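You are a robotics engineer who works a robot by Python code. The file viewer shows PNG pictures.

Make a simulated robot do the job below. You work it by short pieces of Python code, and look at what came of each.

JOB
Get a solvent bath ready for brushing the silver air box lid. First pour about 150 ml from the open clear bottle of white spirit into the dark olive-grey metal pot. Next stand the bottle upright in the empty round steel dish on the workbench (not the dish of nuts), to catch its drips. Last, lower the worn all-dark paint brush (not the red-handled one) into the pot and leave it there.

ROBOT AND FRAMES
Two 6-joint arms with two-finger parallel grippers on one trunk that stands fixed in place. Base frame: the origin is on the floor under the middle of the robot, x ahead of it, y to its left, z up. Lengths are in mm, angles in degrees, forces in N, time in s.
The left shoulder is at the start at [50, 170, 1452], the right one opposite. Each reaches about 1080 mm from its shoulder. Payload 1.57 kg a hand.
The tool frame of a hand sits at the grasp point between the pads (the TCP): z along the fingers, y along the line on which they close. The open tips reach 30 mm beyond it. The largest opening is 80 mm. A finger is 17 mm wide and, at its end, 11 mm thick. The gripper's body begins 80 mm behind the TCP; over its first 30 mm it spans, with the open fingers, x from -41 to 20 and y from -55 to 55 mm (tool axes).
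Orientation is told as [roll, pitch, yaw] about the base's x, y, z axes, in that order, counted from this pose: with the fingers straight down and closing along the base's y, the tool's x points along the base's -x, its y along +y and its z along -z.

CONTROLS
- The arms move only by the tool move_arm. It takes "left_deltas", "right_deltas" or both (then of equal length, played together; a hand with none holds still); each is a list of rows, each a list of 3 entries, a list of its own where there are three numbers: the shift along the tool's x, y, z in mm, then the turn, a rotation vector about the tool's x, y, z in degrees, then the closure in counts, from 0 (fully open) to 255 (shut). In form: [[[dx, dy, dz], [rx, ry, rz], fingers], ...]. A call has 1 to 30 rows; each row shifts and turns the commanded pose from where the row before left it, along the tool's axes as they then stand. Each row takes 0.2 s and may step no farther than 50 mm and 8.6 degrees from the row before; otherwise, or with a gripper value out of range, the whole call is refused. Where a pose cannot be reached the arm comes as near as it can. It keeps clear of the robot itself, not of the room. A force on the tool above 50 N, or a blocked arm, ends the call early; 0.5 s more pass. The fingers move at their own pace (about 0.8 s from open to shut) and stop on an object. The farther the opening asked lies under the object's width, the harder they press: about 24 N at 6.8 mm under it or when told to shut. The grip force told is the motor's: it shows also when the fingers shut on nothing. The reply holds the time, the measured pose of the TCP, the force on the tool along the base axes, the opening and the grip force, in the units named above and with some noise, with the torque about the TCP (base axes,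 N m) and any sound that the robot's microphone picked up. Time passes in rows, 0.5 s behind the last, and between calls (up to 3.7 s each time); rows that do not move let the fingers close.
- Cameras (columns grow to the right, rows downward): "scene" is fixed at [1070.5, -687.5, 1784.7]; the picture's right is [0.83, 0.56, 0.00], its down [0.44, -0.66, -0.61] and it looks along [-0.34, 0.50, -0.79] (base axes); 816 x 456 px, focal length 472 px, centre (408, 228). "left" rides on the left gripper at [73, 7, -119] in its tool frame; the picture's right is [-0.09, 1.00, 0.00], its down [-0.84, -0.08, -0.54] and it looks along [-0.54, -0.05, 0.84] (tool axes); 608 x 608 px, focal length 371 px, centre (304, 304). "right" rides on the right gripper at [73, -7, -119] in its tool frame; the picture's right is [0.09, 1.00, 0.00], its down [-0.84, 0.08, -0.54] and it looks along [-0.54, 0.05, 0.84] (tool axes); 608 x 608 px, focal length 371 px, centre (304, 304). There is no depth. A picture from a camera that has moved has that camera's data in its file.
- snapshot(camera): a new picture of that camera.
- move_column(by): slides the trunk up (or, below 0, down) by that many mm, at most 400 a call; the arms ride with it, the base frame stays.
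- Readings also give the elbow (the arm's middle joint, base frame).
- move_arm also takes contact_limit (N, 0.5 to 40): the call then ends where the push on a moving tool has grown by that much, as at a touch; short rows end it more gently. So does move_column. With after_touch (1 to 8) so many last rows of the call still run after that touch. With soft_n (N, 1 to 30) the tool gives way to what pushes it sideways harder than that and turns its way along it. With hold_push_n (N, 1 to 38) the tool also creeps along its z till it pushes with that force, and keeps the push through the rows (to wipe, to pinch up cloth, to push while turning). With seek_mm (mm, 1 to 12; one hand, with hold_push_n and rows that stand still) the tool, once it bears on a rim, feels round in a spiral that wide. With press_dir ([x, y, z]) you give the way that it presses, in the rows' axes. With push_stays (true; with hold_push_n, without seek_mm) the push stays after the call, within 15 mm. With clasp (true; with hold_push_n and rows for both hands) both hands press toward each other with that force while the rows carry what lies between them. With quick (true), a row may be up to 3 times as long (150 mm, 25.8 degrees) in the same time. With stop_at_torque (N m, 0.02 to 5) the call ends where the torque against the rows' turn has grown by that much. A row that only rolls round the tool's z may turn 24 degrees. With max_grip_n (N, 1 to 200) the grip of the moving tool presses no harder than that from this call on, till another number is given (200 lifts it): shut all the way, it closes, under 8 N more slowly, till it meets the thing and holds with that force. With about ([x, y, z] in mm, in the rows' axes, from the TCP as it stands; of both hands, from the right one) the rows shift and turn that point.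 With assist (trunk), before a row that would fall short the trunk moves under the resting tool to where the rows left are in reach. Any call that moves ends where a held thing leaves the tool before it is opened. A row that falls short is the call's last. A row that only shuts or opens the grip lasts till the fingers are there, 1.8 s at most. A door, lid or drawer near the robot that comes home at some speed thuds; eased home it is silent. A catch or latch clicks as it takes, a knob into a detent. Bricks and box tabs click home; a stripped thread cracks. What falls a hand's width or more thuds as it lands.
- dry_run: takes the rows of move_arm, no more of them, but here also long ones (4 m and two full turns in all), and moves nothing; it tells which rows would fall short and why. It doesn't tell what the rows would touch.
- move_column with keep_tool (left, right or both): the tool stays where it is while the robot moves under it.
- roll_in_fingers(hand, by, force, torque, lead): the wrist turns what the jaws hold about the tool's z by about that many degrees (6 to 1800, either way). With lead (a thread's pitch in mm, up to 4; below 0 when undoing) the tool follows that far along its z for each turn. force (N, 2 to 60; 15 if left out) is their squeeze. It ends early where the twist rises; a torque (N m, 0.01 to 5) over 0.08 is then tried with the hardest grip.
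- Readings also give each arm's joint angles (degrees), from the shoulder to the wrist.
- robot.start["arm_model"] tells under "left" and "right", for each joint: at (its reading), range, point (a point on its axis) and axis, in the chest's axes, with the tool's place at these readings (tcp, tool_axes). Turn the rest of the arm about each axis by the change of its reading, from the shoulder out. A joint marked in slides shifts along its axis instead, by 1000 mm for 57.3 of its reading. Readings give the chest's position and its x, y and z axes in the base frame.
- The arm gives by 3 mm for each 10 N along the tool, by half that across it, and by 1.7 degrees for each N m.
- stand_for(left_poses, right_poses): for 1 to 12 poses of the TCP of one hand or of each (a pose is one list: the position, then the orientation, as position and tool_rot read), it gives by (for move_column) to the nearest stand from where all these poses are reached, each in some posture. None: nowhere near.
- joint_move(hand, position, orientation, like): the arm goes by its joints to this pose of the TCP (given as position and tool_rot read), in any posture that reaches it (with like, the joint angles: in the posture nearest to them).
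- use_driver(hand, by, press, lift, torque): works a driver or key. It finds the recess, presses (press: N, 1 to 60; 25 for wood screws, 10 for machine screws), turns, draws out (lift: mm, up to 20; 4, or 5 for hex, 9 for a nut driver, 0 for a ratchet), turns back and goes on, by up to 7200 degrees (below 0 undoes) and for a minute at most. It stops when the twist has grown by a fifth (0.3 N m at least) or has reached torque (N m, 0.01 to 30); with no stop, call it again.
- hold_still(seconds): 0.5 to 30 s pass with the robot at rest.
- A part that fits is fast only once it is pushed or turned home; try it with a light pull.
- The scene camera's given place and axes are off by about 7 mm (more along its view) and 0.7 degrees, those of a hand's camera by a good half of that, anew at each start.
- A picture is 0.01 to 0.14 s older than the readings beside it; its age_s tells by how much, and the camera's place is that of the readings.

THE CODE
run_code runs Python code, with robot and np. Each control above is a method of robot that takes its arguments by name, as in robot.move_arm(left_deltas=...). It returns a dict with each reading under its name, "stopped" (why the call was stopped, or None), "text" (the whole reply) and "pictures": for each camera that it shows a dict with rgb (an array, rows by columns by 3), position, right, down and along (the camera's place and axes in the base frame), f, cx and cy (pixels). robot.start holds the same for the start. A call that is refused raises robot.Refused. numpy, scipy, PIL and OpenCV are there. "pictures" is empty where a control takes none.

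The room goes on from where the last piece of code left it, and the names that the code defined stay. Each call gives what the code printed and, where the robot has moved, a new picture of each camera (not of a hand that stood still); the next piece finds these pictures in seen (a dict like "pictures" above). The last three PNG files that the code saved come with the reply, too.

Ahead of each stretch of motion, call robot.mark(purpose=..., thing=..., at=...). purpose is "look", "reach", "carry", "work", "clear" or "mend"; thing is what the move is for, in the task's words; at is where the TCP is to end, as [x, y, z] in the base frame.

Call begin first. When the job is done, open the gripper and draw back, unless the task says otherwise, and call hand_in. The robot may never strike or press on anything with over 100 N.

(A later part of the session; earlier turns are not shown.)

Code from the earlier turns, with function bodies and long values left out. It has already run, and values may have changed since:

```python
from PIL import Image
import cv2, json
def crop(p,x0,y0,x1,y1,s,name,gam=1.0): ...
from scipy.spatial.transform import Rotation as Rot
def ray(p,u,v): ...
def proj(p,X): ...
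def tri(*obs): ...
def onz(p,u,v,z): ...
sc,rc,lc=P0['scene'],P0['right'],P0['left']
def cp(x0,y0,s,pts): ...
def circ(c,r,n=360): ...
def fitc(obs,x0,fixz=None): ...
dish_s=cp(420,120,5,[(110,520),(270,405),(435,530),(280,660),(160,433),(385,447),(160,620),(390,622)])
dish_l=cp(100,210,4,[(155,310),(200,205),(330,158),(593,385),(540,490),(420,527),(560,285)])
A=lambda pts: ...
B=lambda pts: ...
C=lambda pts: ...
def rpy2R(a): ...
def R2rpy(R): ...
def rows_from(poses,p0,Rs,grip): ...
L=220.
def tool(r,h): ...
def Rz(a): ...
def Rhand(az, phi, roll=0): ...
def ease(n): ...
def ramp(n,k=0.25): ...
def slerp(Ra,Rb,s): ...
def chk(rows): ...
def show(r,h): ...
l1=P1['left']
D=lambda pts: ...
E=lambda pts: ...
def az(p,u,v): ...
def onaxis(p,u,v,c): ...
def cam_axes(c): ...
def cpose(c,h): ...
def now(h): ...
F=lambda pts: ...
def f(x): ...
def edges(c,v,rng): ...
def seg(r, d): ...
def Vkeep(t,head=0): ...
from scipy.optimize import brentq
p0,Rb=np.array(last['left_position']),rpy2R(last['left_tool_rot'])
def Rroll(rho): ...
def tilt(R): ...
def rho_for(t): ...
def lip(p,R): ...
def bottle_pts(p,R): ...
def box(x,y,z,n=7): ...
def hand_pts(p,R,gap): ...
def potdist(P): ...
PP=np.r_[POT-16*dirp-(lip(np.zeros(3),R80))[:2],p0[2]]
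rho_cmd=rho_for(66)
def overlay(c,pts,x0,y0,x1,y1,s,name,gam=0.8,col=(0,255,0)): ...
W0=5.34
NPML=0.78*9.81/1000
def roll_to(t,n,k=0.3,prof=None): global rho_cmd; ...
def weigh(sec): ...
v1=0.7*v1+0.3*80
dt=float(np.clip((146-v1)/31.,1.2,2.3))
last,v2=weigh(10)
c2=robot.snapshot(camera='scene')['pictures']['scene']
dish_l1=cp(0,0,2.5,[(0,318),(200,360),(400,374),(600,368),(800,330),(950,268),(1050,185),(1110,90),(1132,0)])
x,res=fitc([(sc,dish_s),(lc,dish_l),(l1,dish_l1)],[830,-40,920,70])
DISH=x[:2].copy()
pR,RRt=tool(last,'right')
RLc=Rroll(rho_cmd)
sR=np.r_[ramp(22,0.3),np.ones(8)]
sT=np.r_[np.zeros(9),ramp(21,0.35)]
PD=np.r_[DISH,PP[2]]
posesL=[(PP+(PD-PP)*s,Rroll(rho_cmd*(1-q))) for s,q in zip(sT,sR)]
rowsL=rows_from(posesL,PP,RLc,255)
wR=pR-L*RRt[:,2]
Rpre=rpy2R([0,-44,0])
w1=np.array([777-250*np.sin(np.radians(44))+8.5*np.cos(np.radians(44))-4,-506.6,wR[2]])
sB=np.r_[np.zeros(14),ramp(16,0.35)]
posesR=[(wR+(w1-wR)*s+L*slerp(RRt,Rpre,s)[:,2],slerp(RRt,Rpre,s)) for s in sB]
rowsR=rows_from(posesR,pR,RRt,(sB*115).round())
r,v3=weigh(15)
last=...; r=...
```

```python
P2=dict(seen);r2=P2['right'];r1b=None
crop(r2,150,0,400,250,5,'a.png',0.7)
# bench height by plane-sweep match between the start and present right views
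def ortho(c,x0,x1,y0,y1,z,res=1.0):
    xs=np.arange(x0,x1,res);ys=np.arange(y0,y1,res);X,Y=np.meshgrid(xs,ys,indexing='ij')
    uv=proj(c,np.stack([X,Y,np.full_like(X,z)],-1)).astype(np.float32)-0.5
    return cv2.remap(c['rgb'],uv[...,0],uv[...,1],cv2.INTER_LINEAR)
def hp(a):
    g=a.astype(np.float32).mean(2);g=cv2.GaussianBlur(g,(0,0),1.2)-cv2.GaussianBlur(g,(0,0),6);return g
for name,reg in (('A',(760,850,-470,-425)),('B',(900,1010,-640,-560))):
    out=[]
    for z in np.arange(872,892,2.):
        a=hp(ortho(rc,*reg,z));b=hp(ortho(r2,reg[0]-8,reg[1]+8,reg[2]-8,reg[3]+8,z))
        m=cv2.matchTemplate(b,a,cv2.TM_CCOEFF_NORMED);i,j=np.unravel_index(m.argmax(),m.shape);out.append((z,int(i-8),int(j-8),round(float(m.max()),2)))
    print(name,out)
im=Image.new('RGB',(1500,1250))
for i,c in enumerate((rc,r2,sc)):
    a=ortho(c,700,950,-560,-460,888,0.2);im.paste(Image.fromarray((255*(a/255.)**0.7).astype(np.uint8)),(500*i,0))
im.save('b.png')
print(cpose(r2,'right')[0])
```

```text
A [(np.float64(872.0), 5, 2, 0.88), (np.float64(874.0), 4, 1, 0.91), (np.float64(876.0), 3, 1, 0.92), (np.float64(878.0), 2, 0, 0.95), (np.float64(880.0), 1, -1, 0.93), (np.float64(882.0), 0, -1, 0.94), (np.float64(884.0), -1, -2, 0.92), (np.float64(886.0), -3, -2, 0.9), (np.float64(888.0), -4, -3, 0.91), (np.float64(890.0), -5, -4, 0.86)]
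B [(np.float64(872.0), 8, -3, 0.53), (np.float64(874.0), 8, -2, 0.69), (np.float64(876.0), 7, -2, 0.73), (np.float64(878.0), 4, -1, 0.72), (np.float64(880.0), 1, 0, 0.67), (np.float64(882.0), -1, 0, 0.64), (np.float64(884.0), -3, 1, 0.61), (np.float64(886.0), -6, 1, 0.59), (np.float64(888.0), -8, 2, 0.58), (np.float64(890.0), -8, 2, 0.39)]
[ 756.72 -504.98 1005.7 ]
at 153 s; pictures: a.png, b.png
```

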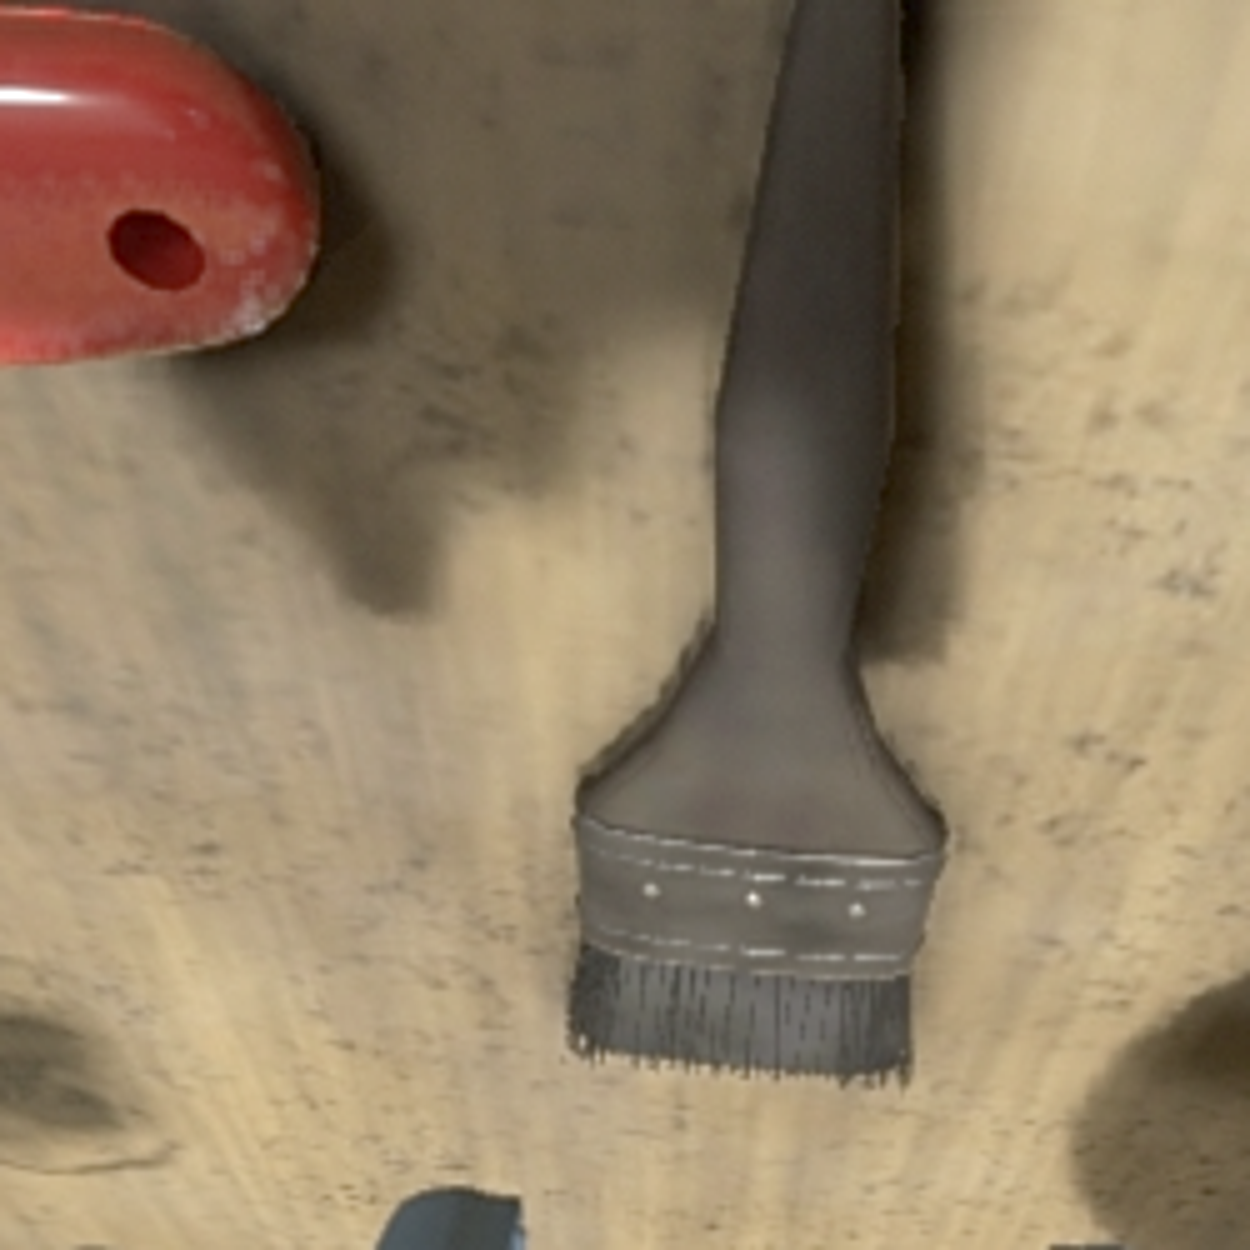

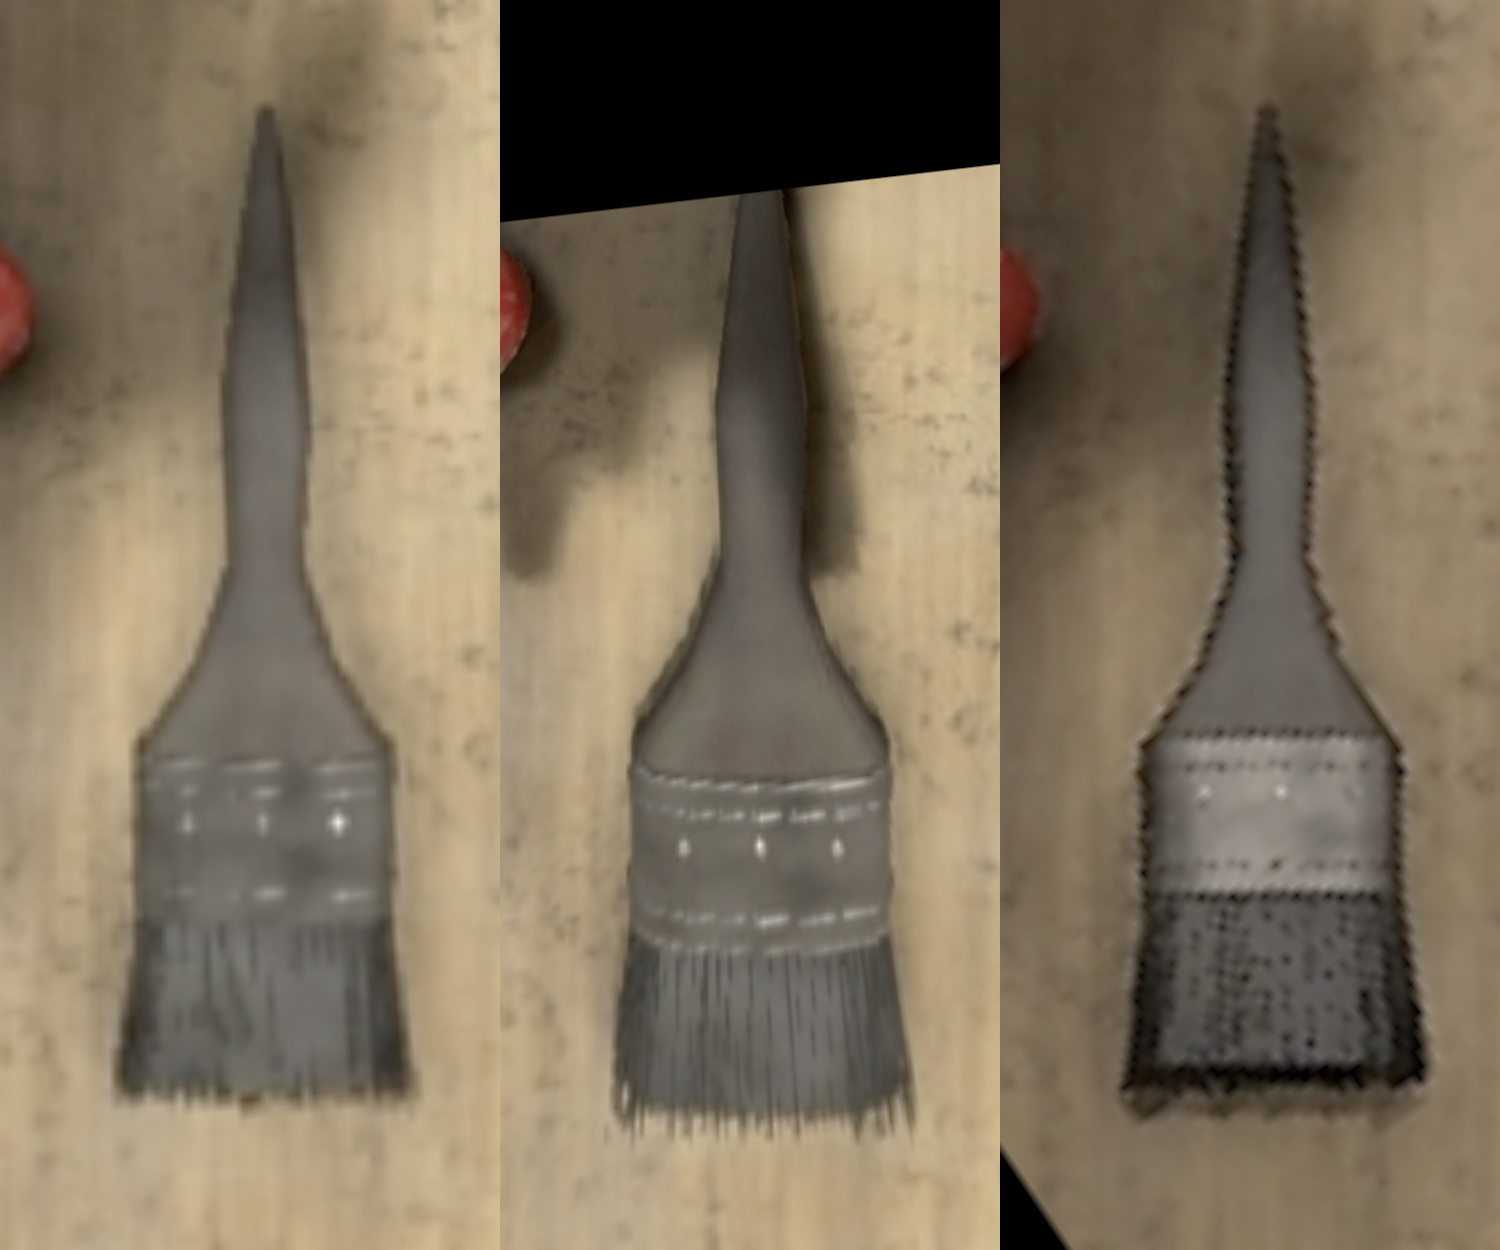

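```python
r=robot.move_column(by=-75);show(r,'left')
if r['left_force'][2]<-2.5:
    r=robot.move_column(by=-6,contact_limit=2.5);show(r,'left')
r=robot.hold_still(seconds=1.5);show(r,'left');show(r,'right');last=r
c=robot.snapshot(camera='scene')['pictures']['scene'];crop(c,420,140,540,280,8,'a.png',0.7)
```

```text
t 153.9 stop None pos [822.3, -47.2, 1000.5] rot [0.1, -65.9, -14.2] F [-0.2, -0.3, 13.1] None T [0.01, -0.07, 0.04] gap 71.5 17.1 J [-16.1, 0.0, 5.5, 6.0, -4.4, -24.2, 4.8] chest 1090.8 []
t 155.4 stop None pos [822.3, -47.2, 1000.4] rot [-0.2, -65.9, -13.8] F [-0.9, 0.6, 13.9] [-0.45, 1.03, 13.89] T [-0.05, -0.07, -0.02] gap 71.4 17.2 J [-16.1, 0.0, 5.5, 6.0, -4.2, -24.2, 4.8] chest 1090.7 []
t 155.4 stop None pos [756.9, -505.1, 930.8] rot [-0.1, -43.8, 0.1] F [0.3, 0.7, -0.1] [0.03, 0.05, 0.05] T [-0.03, 0.0, 0.04] gap 45.1 0.1 J [31.2, 0.0, 6.3, 7.9, 26.4, -53.6, -40.1] chest 1090.7 []
at 155 s; pictures: scene, right, left, a.png
```

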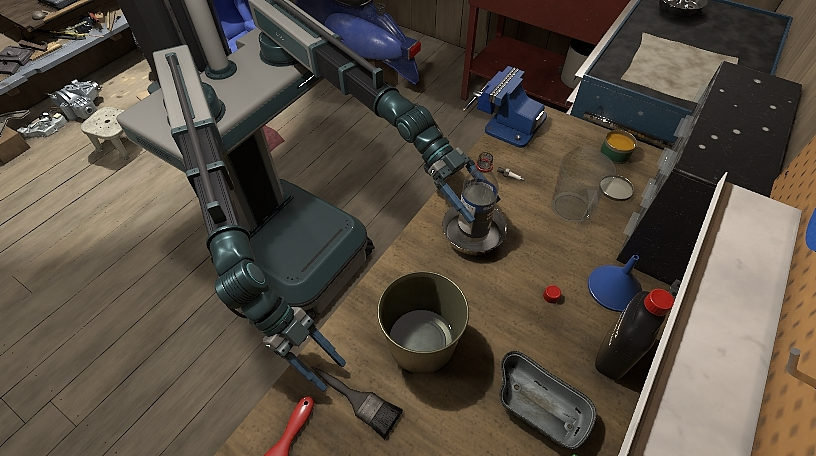

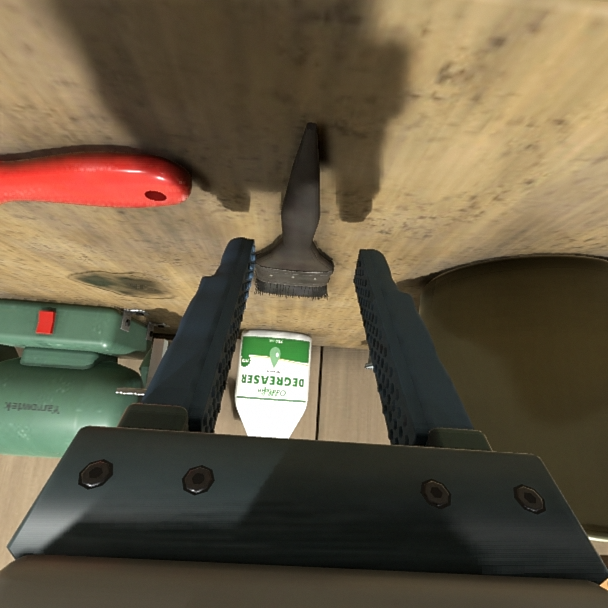

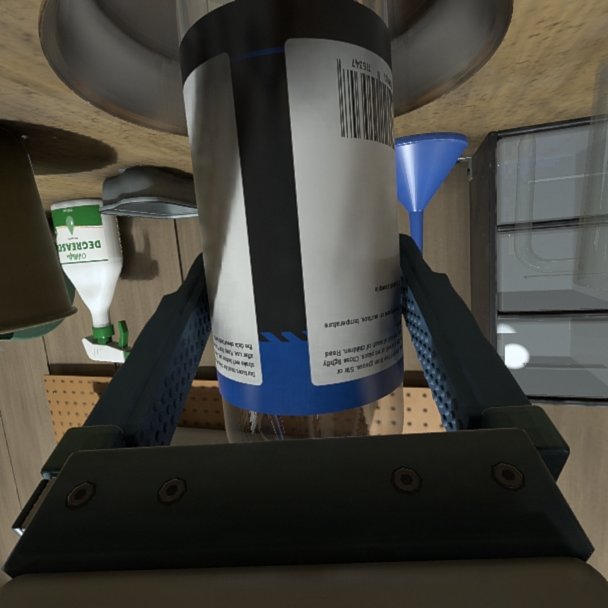

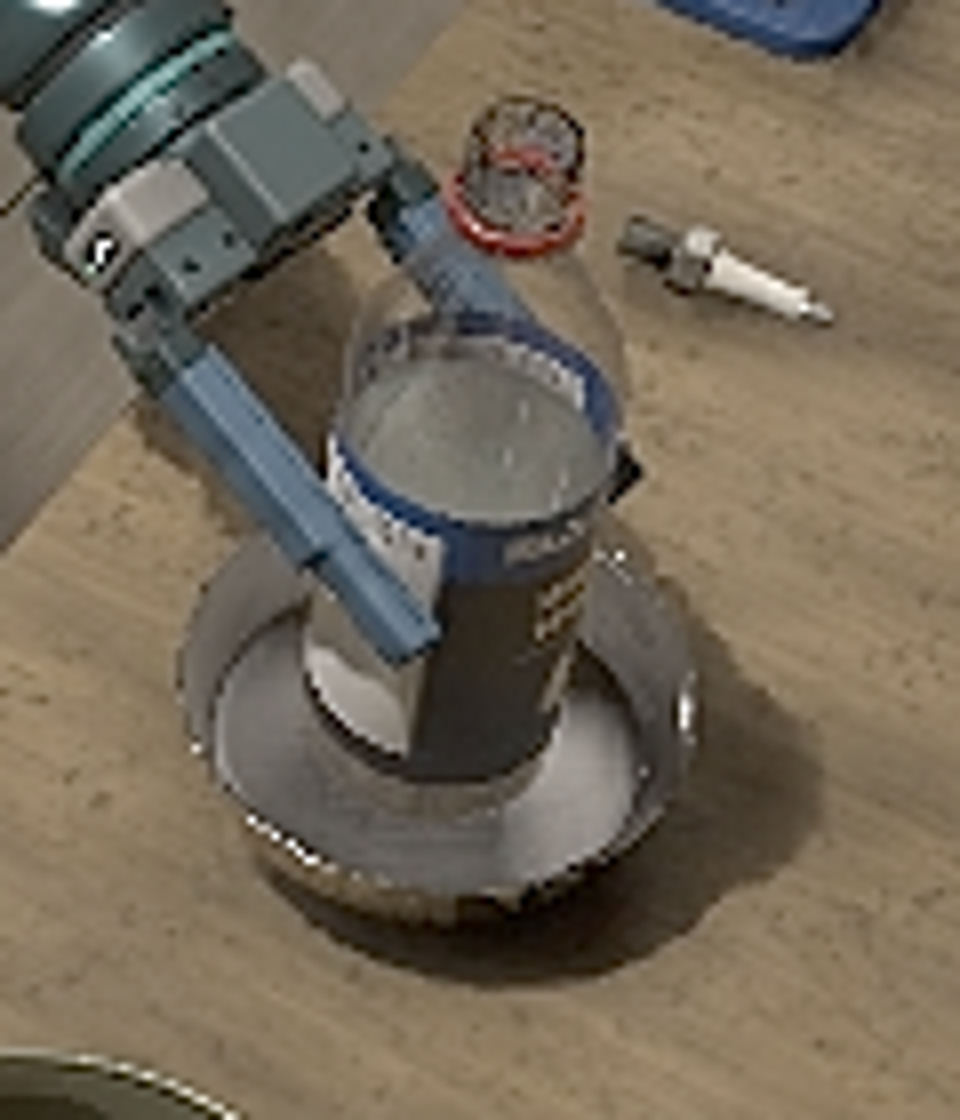

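```python
def bottle_lean(c):
    out=[]
    for v in (100,160,220):
        e=edges(c,v,[(165,215),(385,405)]);out.append((round(az(c,e[0],v+.5),2),round(az(c,e[1],v+.5),2)))
    return out
print(bottle_lean(seen['left']))
robot.mark(purpose='clear',thing='bottle of white spirit standing in the steel dish',at=[716,-21,998])
r=robot.move_arm(left_deltas=[[[0,0,0],[0,0,0],0]]);show(r,'left');last=r
p,R,l5=now('left');print(p,R2rpy(R),bottle_lean(l5))
```

```text
[(np.float64(-31.46), np.float64(-2.52)), (np.float64(-31.4), np.float64(-0.93)), (np.float64(-34.59), np.float64(-2.12))]
t 157.4 stop None pos [822.7, -47.4, 1000.6] rot [-0.1, -66.1, -14.1] F [-0.3, -0.8, 0.2] [-0.1, 0.23, -0.66] T [-0.03, -0.01, 0.02] gap 79.9 0.1 J [-16.1, 0.0, 5.5, 5.9, -4.4, -23.8, 4.9] chest 1090.7 []
[ 822.3   -47.85 1001.12] [  0.02 -66.14 -14.1 ] [(np.float64(-31.83), np.float64(-2.23)), (np.float64(-31.82), np.float64(-0.8)), (np.float64(-34.6), np.float64(-1.84))]
at 157 s; pictures: scene, left
```

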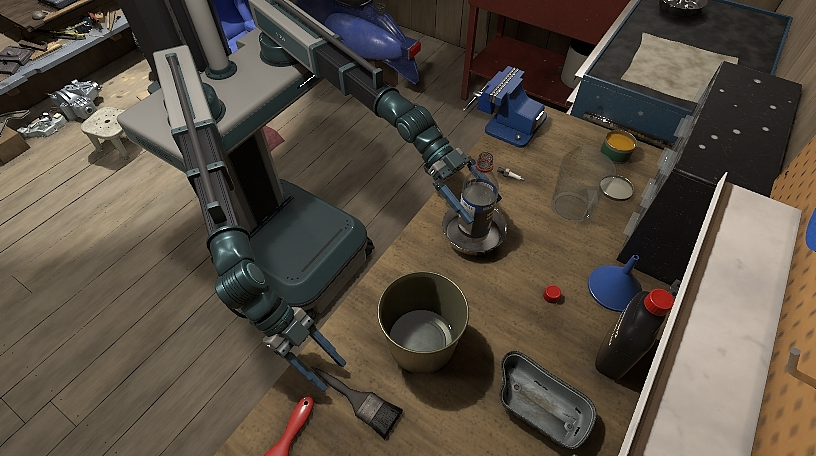

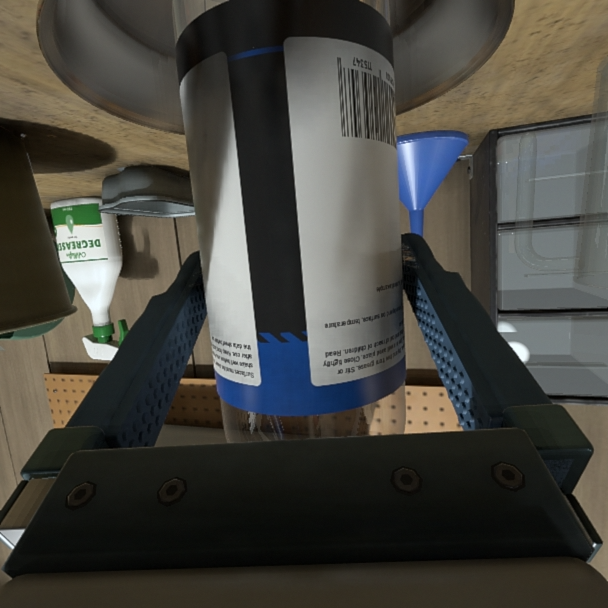

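```python
ub=np.array([np.cos(np.radians(-14.1)),np.sin(np.radians(-14.1)),0])
rows=rows_from([(-110*ub*s,Rb) for s in ramp(9,0.4)],np.zeros(3),Rb,0);print(chk(rows))
r=robot.move_arm(left_deltas=rows);show(r,'left');show(r,'right');last=r
pR,RR_,r3=now('right');print(pR,R2rpy(RR_))
crop(r3,220,100,400,320,6,'a.png',0.7)
for name,reg in (('A',(720,800,-470,-430)),):
    out=[]
    for z in np.arange(874,888,1.):
        a=hp(ortho(r2,745,800,-470,-430,z,0.5));b=hp(ortho(r3,741,804,-474,-426,z,0.5))
        m=cv2.matchTemplate(b,a,cv2.TM_CCOEFF_NORMED);i,j=np.unravel_index(m.argmax(),m.shape);out.append((float(z),(i-8)/2,(j-8)/2,round(float(m.max()),2)))
    print(name,[tuple(float(v) for v in o) for o in out])
im=Image.new('RGB',(1500,1250))
for i,c in enumerate((rc,r2,r3)):
    a=ortho(c,700,950,-560,-460,888,0.2);im.paste(Image.fromarray((255*(a/255.)**0.7).astype(np.uint8)),(500*i,0))
im.save('b.png')
for y in(-22.5,22.5):
    for x in (8.5,-8.5):print((x,y),proj(r3,pR+RR_@[x,y,30]),pR+RR_@[x,y,30])
```

```text
(9, np.float64(20.2), np.float64(0.0))
t 159.7 stop None pos [719.0, -20.5, 996.5] rot [0.0, -65.1, -14.1] F [-0.1, 0.6, 0.5] None T [-0.02, -0.02, -0.04] gap 79.9 0.0 J [-16.5, 0.0, 2.5, 2.9, -5.1, -25.0, 5.6] chest 1090.7 []
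t 159.7 stop None pos [756.8, -506.6, 930.6] rot [-0.1, -44.1, 0.2] F [-0.4, 0.0, 0.4] None T [0.0, 0.03, 0.0] gap 45.1 0.1 J [31.2, 0.0, 6.2, 7.9, 26.6, -53.4, -40.2] chest 1090.7 []
[ 756.46 -505.13  930.61] [ -0.29 -43.84   0.33]
A [(874.0, 1.5, 0.0, 0.91), (875.0, 0.5, 0.0, 0.92), (876.0, 0.0, -0.5, 0.95), (877.0, -1.0, -1.0, 0.96), (878.0, -2.0, -1.0, 0.95), (879.0, -2.5, -1.5, 0.96), (880.0, -3.5, -2.0, 0.95), (881.0, -4.0, -2.0, 0.91), (882.0, -4.0, -2.5, 0.67), (883.0, -4.0, -3.0, 0.35), (884.0, -4.0, -3.0, 0.15), (885.0, 4.0, -3.0, 0.17), (886.0, 3.5, -3.5, 0.16), (887.0, 2.5, -4.0, 0.16)]
(8.5, -22.5) [254.39 238.1 ] [ 771.16 -527.7   903.16]
(-8.5, -22.5) [253.7 273. ] [ 783.42 -527.63  914.94]
(8.5, 22.5) [358.06 246.88] [ 771.06 -482.7   903.  ]
(-8.5, 22.5) [351.78 280.86] [ 783.32 -482.63  914.77]
at 160 s; pictures: scene, left, a.png, b.png
```

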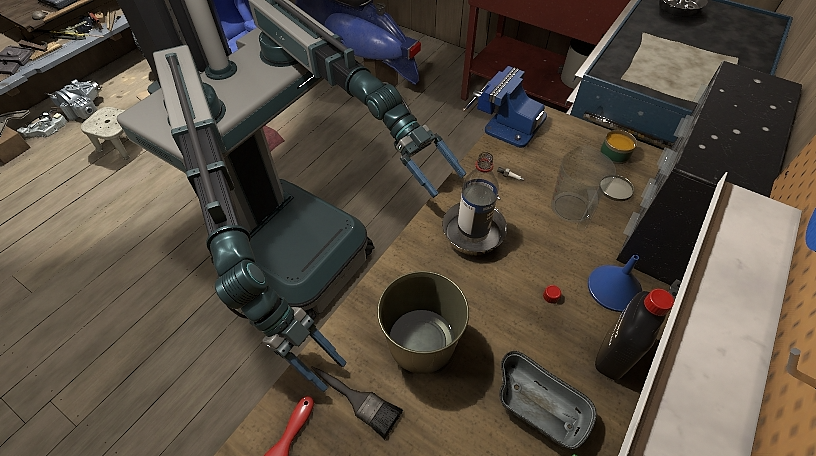

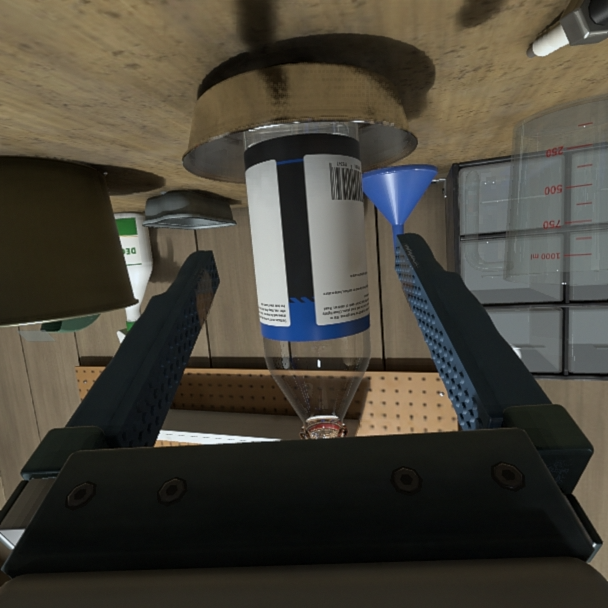

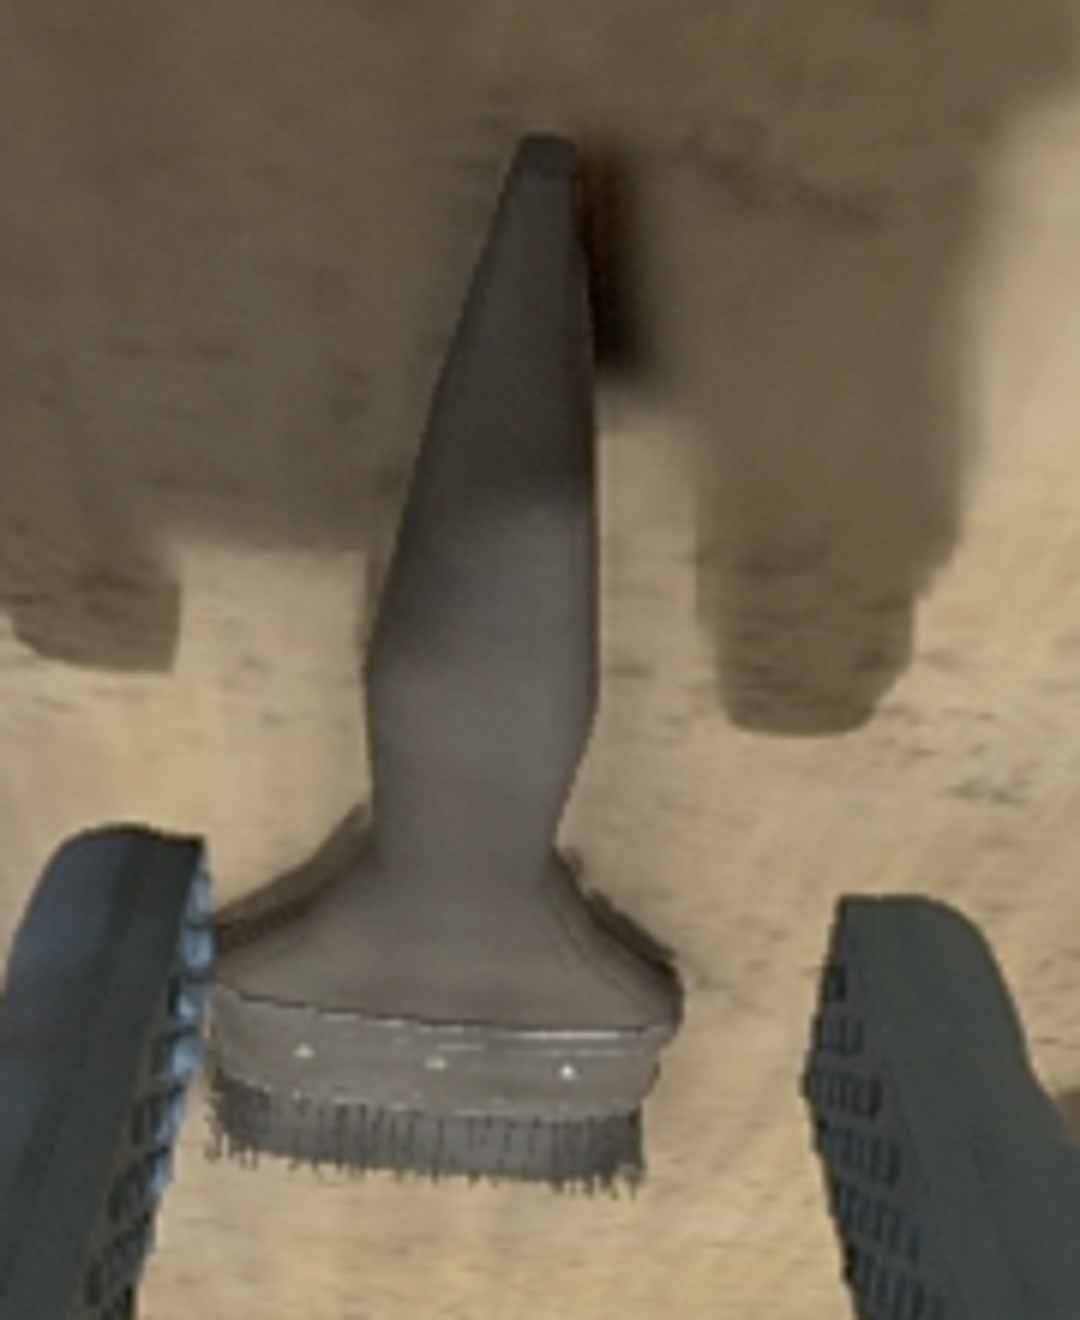

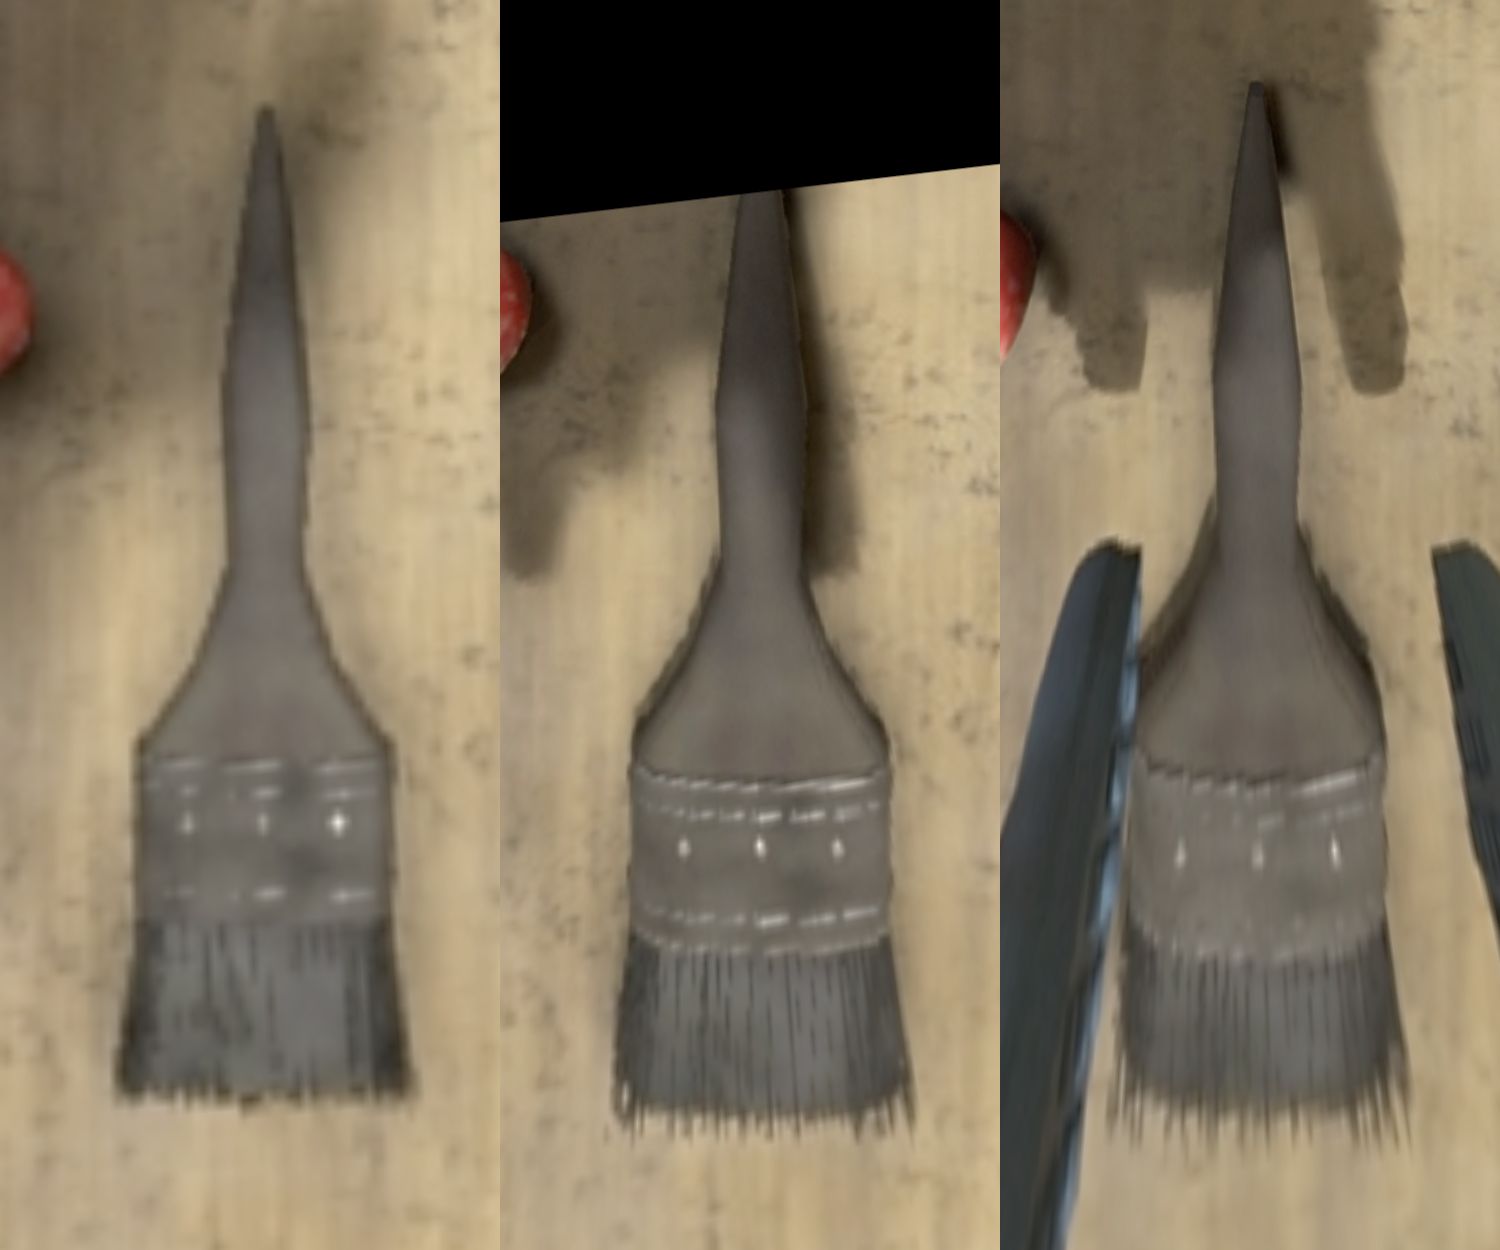

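```python
corner=np.array([8.5,0,30.])
c0=pR+RR_@corner;wR=pR-L*RR_[:,2]
def Rth(th):return Rot.from_euler('y',43.84-th,degrees=True).as_matrix()@RR_
thf=brentq(lambda th:(wR+Rth(th)@(corner+[0,0,L]))[2]-882.0,20,44);print(thf)
c1=np.array([777.,-508.4])
poses=[]
for s in ramp(6,0.3):
    Q=Rth(43.84+(thf-43.84)*s);cxy=c0[:2]+(c1-c0[:2])*min(1,s*1.3)
    off=Q@(corner+[0,0,L]);w=np.r_[cxy-off[:2],wR[2]];poses.append((w+L*Q[:,2],Q))
rows=rows_from(poses,pR,RR_,[120,128,136,144,150,150]);print(chk(rows),poses[-1][0])
d=robot.dry_run(right_deltas=rows)['text'];print(d)
if 'every row' in d:
    robot.mark(purpose='reach',thing='worn all-dark paint brush',at=poses[-1][0].round().tolist())
    r=robot.move_arm(right_deltas=rows,contact_limit=3);show(r,'right');last=r
    pR4,RR4,r4=now('right');print(pR4,R2rpy(RR4),pR4+RR4@corner)
    crop(r4,220,130,400,350,6,'a.png',0.7)
```

```text
35.985306591851995
(6, np.float64(5.5), np.float64(1.86)) [ 766.25 -508.33  911.27]
every row is in reach
t 161.8 stop None pos [765.8, -508.5, 911.3] rot [0.0, -36.0, 0.1] F [-0.4, 0.9, 0.3] None T [0.0, 0.01, -0.02] gap 33.1 0.0 J [30.0, 0.0, 7.1, 8.7, 20.1, -59.2, -35.6] chest 1090.7 []
[ 765.72 -507.31  910.66] [ -0.04 -35.92   0.13] [ 776.44 -507.31  881.38]
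at 162 s; pictures: scene, right, a.png
```

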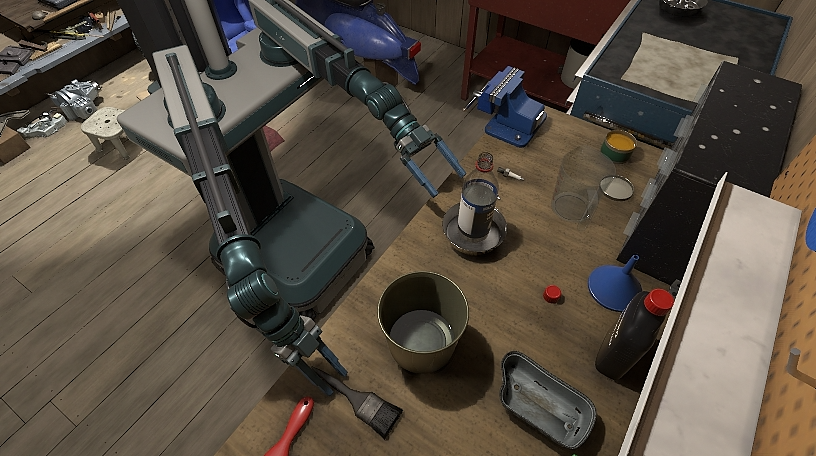

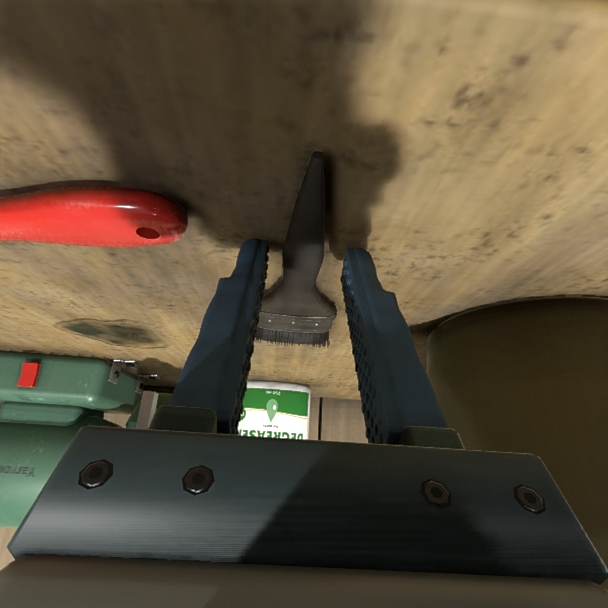

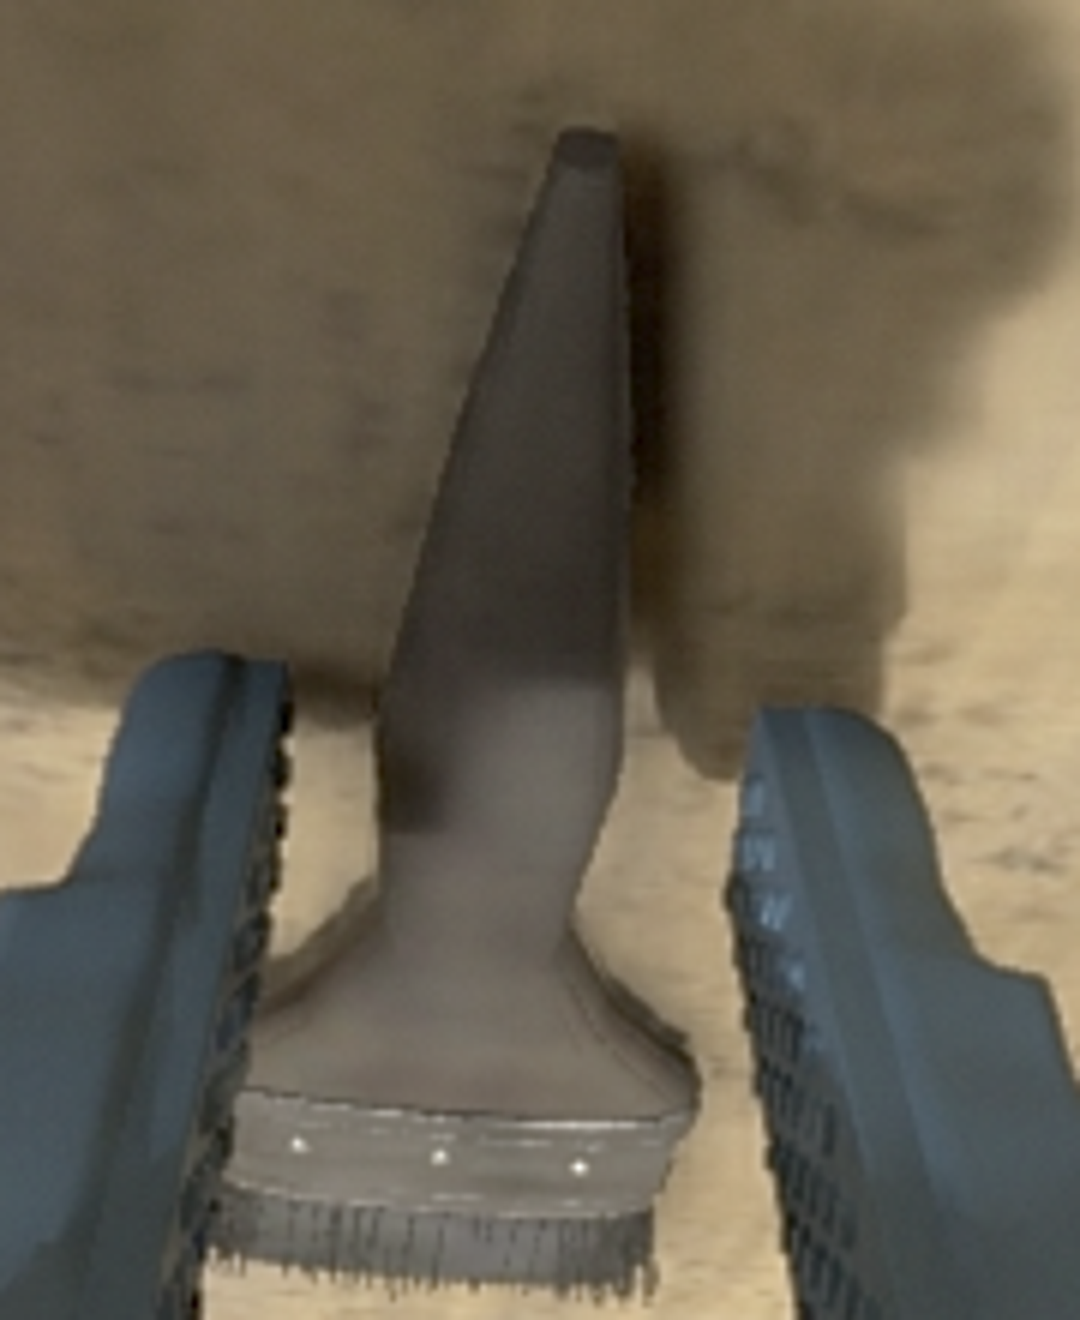

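```python
G2=lambda pts:cp(150,0,5,pts);G3=lambda pts:cp(220,100,6,pts);G4=lambda pts:cp(220,130,6,pts)
for n,a,b,c in [('wL',(716,425),(366,672),(375,738)),('wR',(893,430),(599,690),(622,758)),('riv',(753,899),(436,1061),(440,1157)),('rivL',(651,890),(304,1050),(298,1144)),('rivR',(857,910),(568,1072),(580,1167))]:
    print(n,tri((r2,*G2([a])[0]),(r3,*G3([b])[0]),(r4,*G4([c])[0])))
print('tip',tri((rc,275.6,221.6),(r3,*G3([(547,155)])[0]),(r4,*G4([(587,150)])[0])))
for (ca,cb) in ((r2,r4),(r3,r4)):
    out=[]
    for z in np.arange(874,884,1.):
        a=hp(ortho(ca,745,800,-470,-430,z,0.5));b=hp(ortho(cb,741,804,-474,-426,z,0.5))
        m=cv2.matchTemplate(b,a,cv2.TM_CCOEFF_NORMED);i,j=np.unravel_index(m.argmax(),m.shape);out.append((float(z),float(i-8)/2,float(j-8)/2,round(float(m.max()),2)))
    print(out)
for q,y in ((G4([(288,662)])[0],-16.5),(G4([(762,711)])[0],16.5)):
    print(q,proj(r4,pR4+RR4@[8.5,y,30]))
```

```text
wL (array([ 790.84, -517.6 ,  879.73]), [0.4, 0.4, 0.1])
wR (array([ 787.26, -498.57,  881.39]), [0.3, 0.3, 0.1])
riv (array([ 869.19, -508.29,  888.03]), [0.2, 0.4, 0.4])
rivL (array([ 869.98, -523.71,  887.65]), [0.4, 0.5, 0.5])
rivR (array([ 869.92, -492.74,  887.76]), [0.2, 0.5, 0.4])
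tip (array([ 722.93, -508.08,  883.38]), [0.7, 0.6, 0.2])
[(874.0, 0.0, 0.0, 0.92), (875.0, -0.5, 0.0, 0.91), (876.0, -1.5, -0.5, 0.93), (877.0, -2.0, -1.0, 0.92), (878.0, -3.0, -1.5, 0.9), (879.0, -3.5, -1.5, 0.9), (880.0, -4.0, -2.0, 0.89), (881.0, -4.0, -2.5, 0.75), (882.0, -4.0, -3.0, 0.51), (883.0, -4.0, -3.5, 0.3)]
[(874.0, -1.5, 0.0, 0.91), (875.0, -1.5, 0.0, 0.92), (876.0, -1.0, 0.0, 0.9), (877.0, -1.0, 0.0, 0.91), (878.0, -1.0, 0.0, 0.92), (879.0, -1.0, 0.0, 0.9), (880.0, -0.5, 0.0, 0.88), (881.0, -0.5, 0.0, 0.87), (882.0, -0.5, 0.0, 0.89), (883.0, 0.0, -0.5, 0.88)]
(268.0, 240.33333333333331) [268.37 239.29]
(347.0, 248.5) [344.39 245.73]
at 162 s; pictures: none, as the robot has not moved
```

```python
c0=pR4+RR4@corner;wR=pR4-L*RR4[:,2]
def Rd(d):return Rot.from_euler('y',d,degrees=True).as_matrix()@RR4
poses=[]
for i in range(1,9):
    Q=Rd(0.38*i);cxy=c0[:2]+np.array([3.5,-1.0])*min(1,i/2);off=Q@(corner+[0,0,L]);w=np.r_[cxy-off[:2],wR[2]];poses.append((w+L*Q[:,2],Q))
print([round(float((q+Q@corner)[2]),1) for q,Q in poses])
rows=rows_from(poses,pR4,RR4,150)
r=robot.move_arm(right_deltas=rows,contact_limit=2);show(r,'right');last=r
pR5,RR5,r5=now('right');print(pR5,R2rpy(RR5),pR5+RR5@corner)
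crop(r5,220,130,400,350,6,'a.png',0.7)
```

```text
[880.5, 879.5, 878.6, 877.7, 876.9, 876.0, 875.1, 874.3]
t 163.4 stop stopped in row 6 (right hand): the force on the tool changed by as much as was asked; the commanded pose now lies on the row's line, as far along as the tool got pos [769.6, -509.1, 909.0] rot [0.1, -34.9, 0.0] F [0.2, -0.5, 4.9] None T [0.01, -0.07, -0.01] gap 32.9 0.0 J [29.7, 0.0, 7.3, 8.9, 19.1, -60.1, -34.9] chest 1089.5 []
[ 769.61 -508.62  909.92] [ -0.   -34.88   0.18] [ 779.8  -508.59  880.45]
at 163 s; pictures: scene, right, a.png
```

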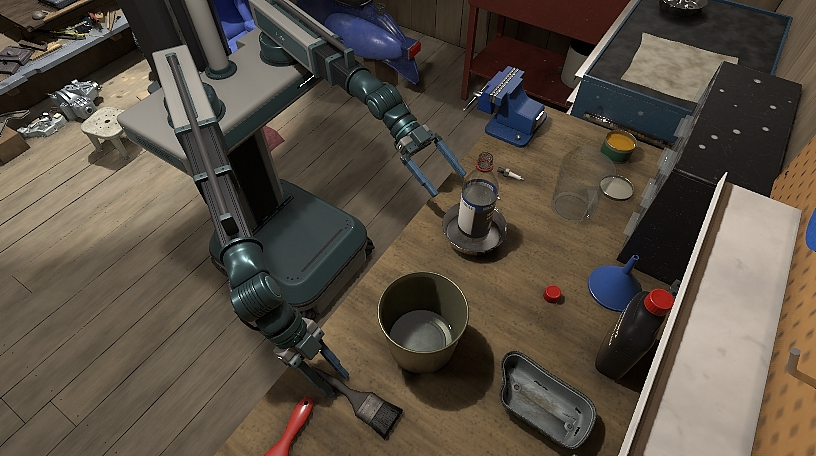

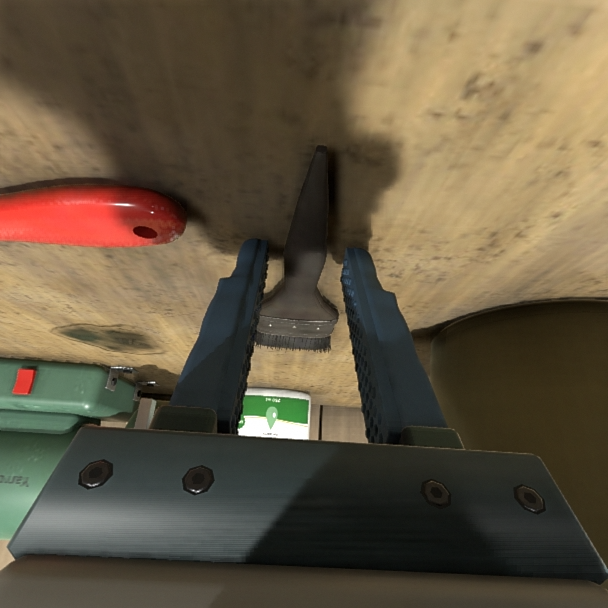

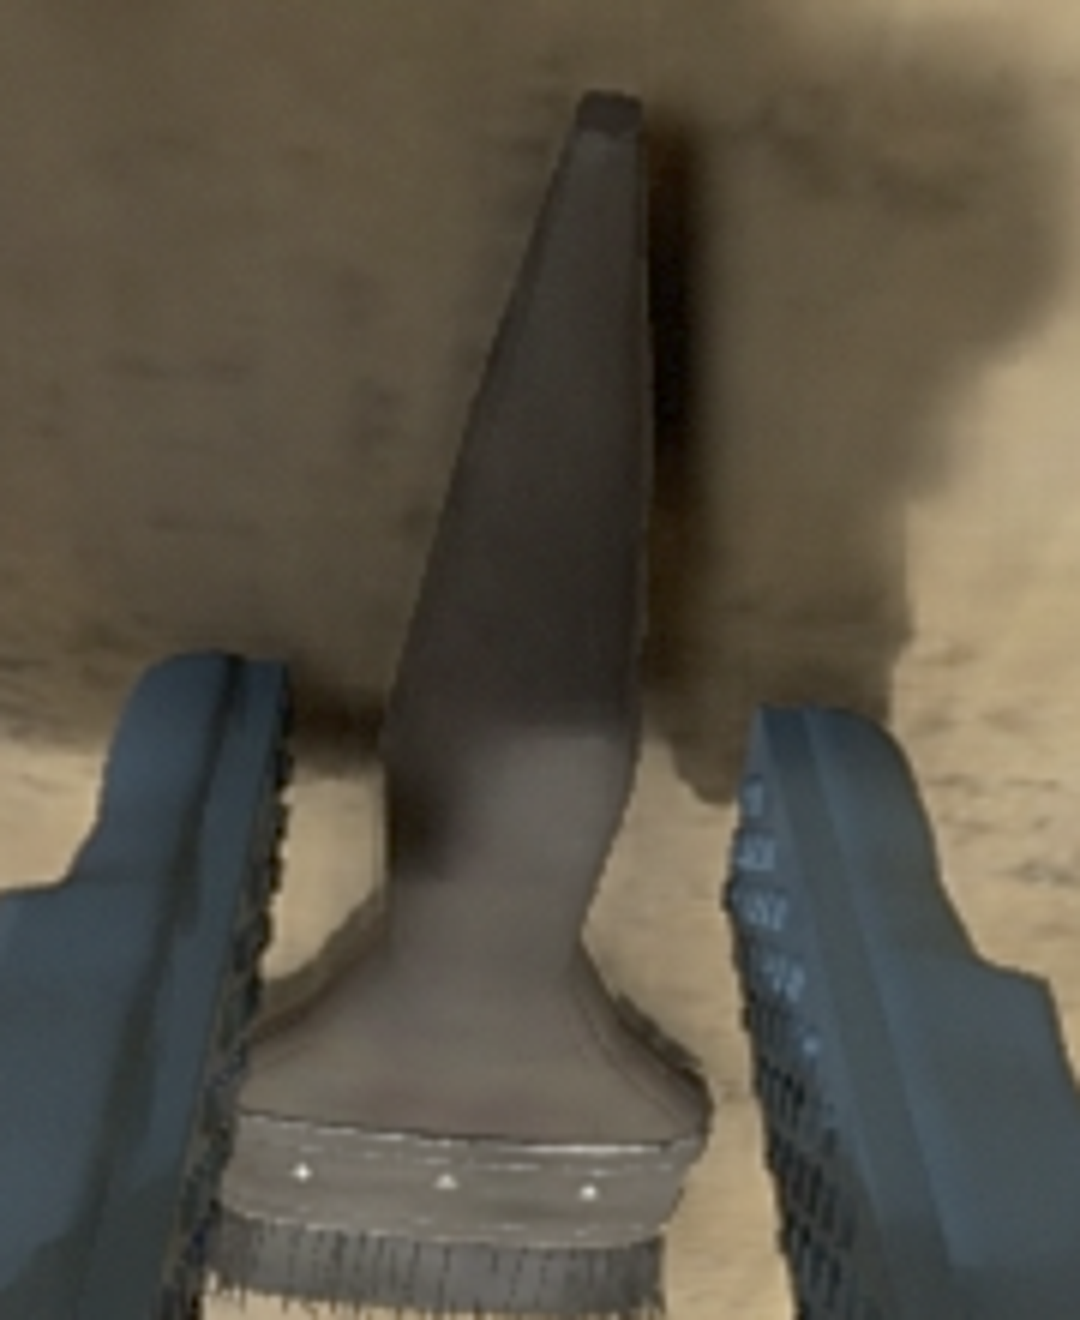

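```python
r=robot.move_arm(right_deltas=[[[0,0,0],[0,0,0],255]]);show(r,'right');last=r
pG,RG,r6=now('right');print(pG,R2rpy(RG),pG+RG@corner)
crop(r6,220,130,400,370,5.5,'a.png',0.7)
```

```text
t 164.2 stop None pos [769.7, -509.0, 909.7] rot [-0.1, -34.7, 0.1] F [-2.4, 1.2, 8.1] [-0.08, 0.63, 6.75] T [0.14, -0.02, 0.08] gap 17.9 24.0 J [29.7, 0.0, 7.3, 8.9, 19.0, -60.3, -34.9] chest 1089.5 []
[ 769.45 -508.34  909.81] [ -0.08 -34.61   0.19] [ 779.5  -508.34  880.29]
at 164 s; pictures: scene, right, a.png
```

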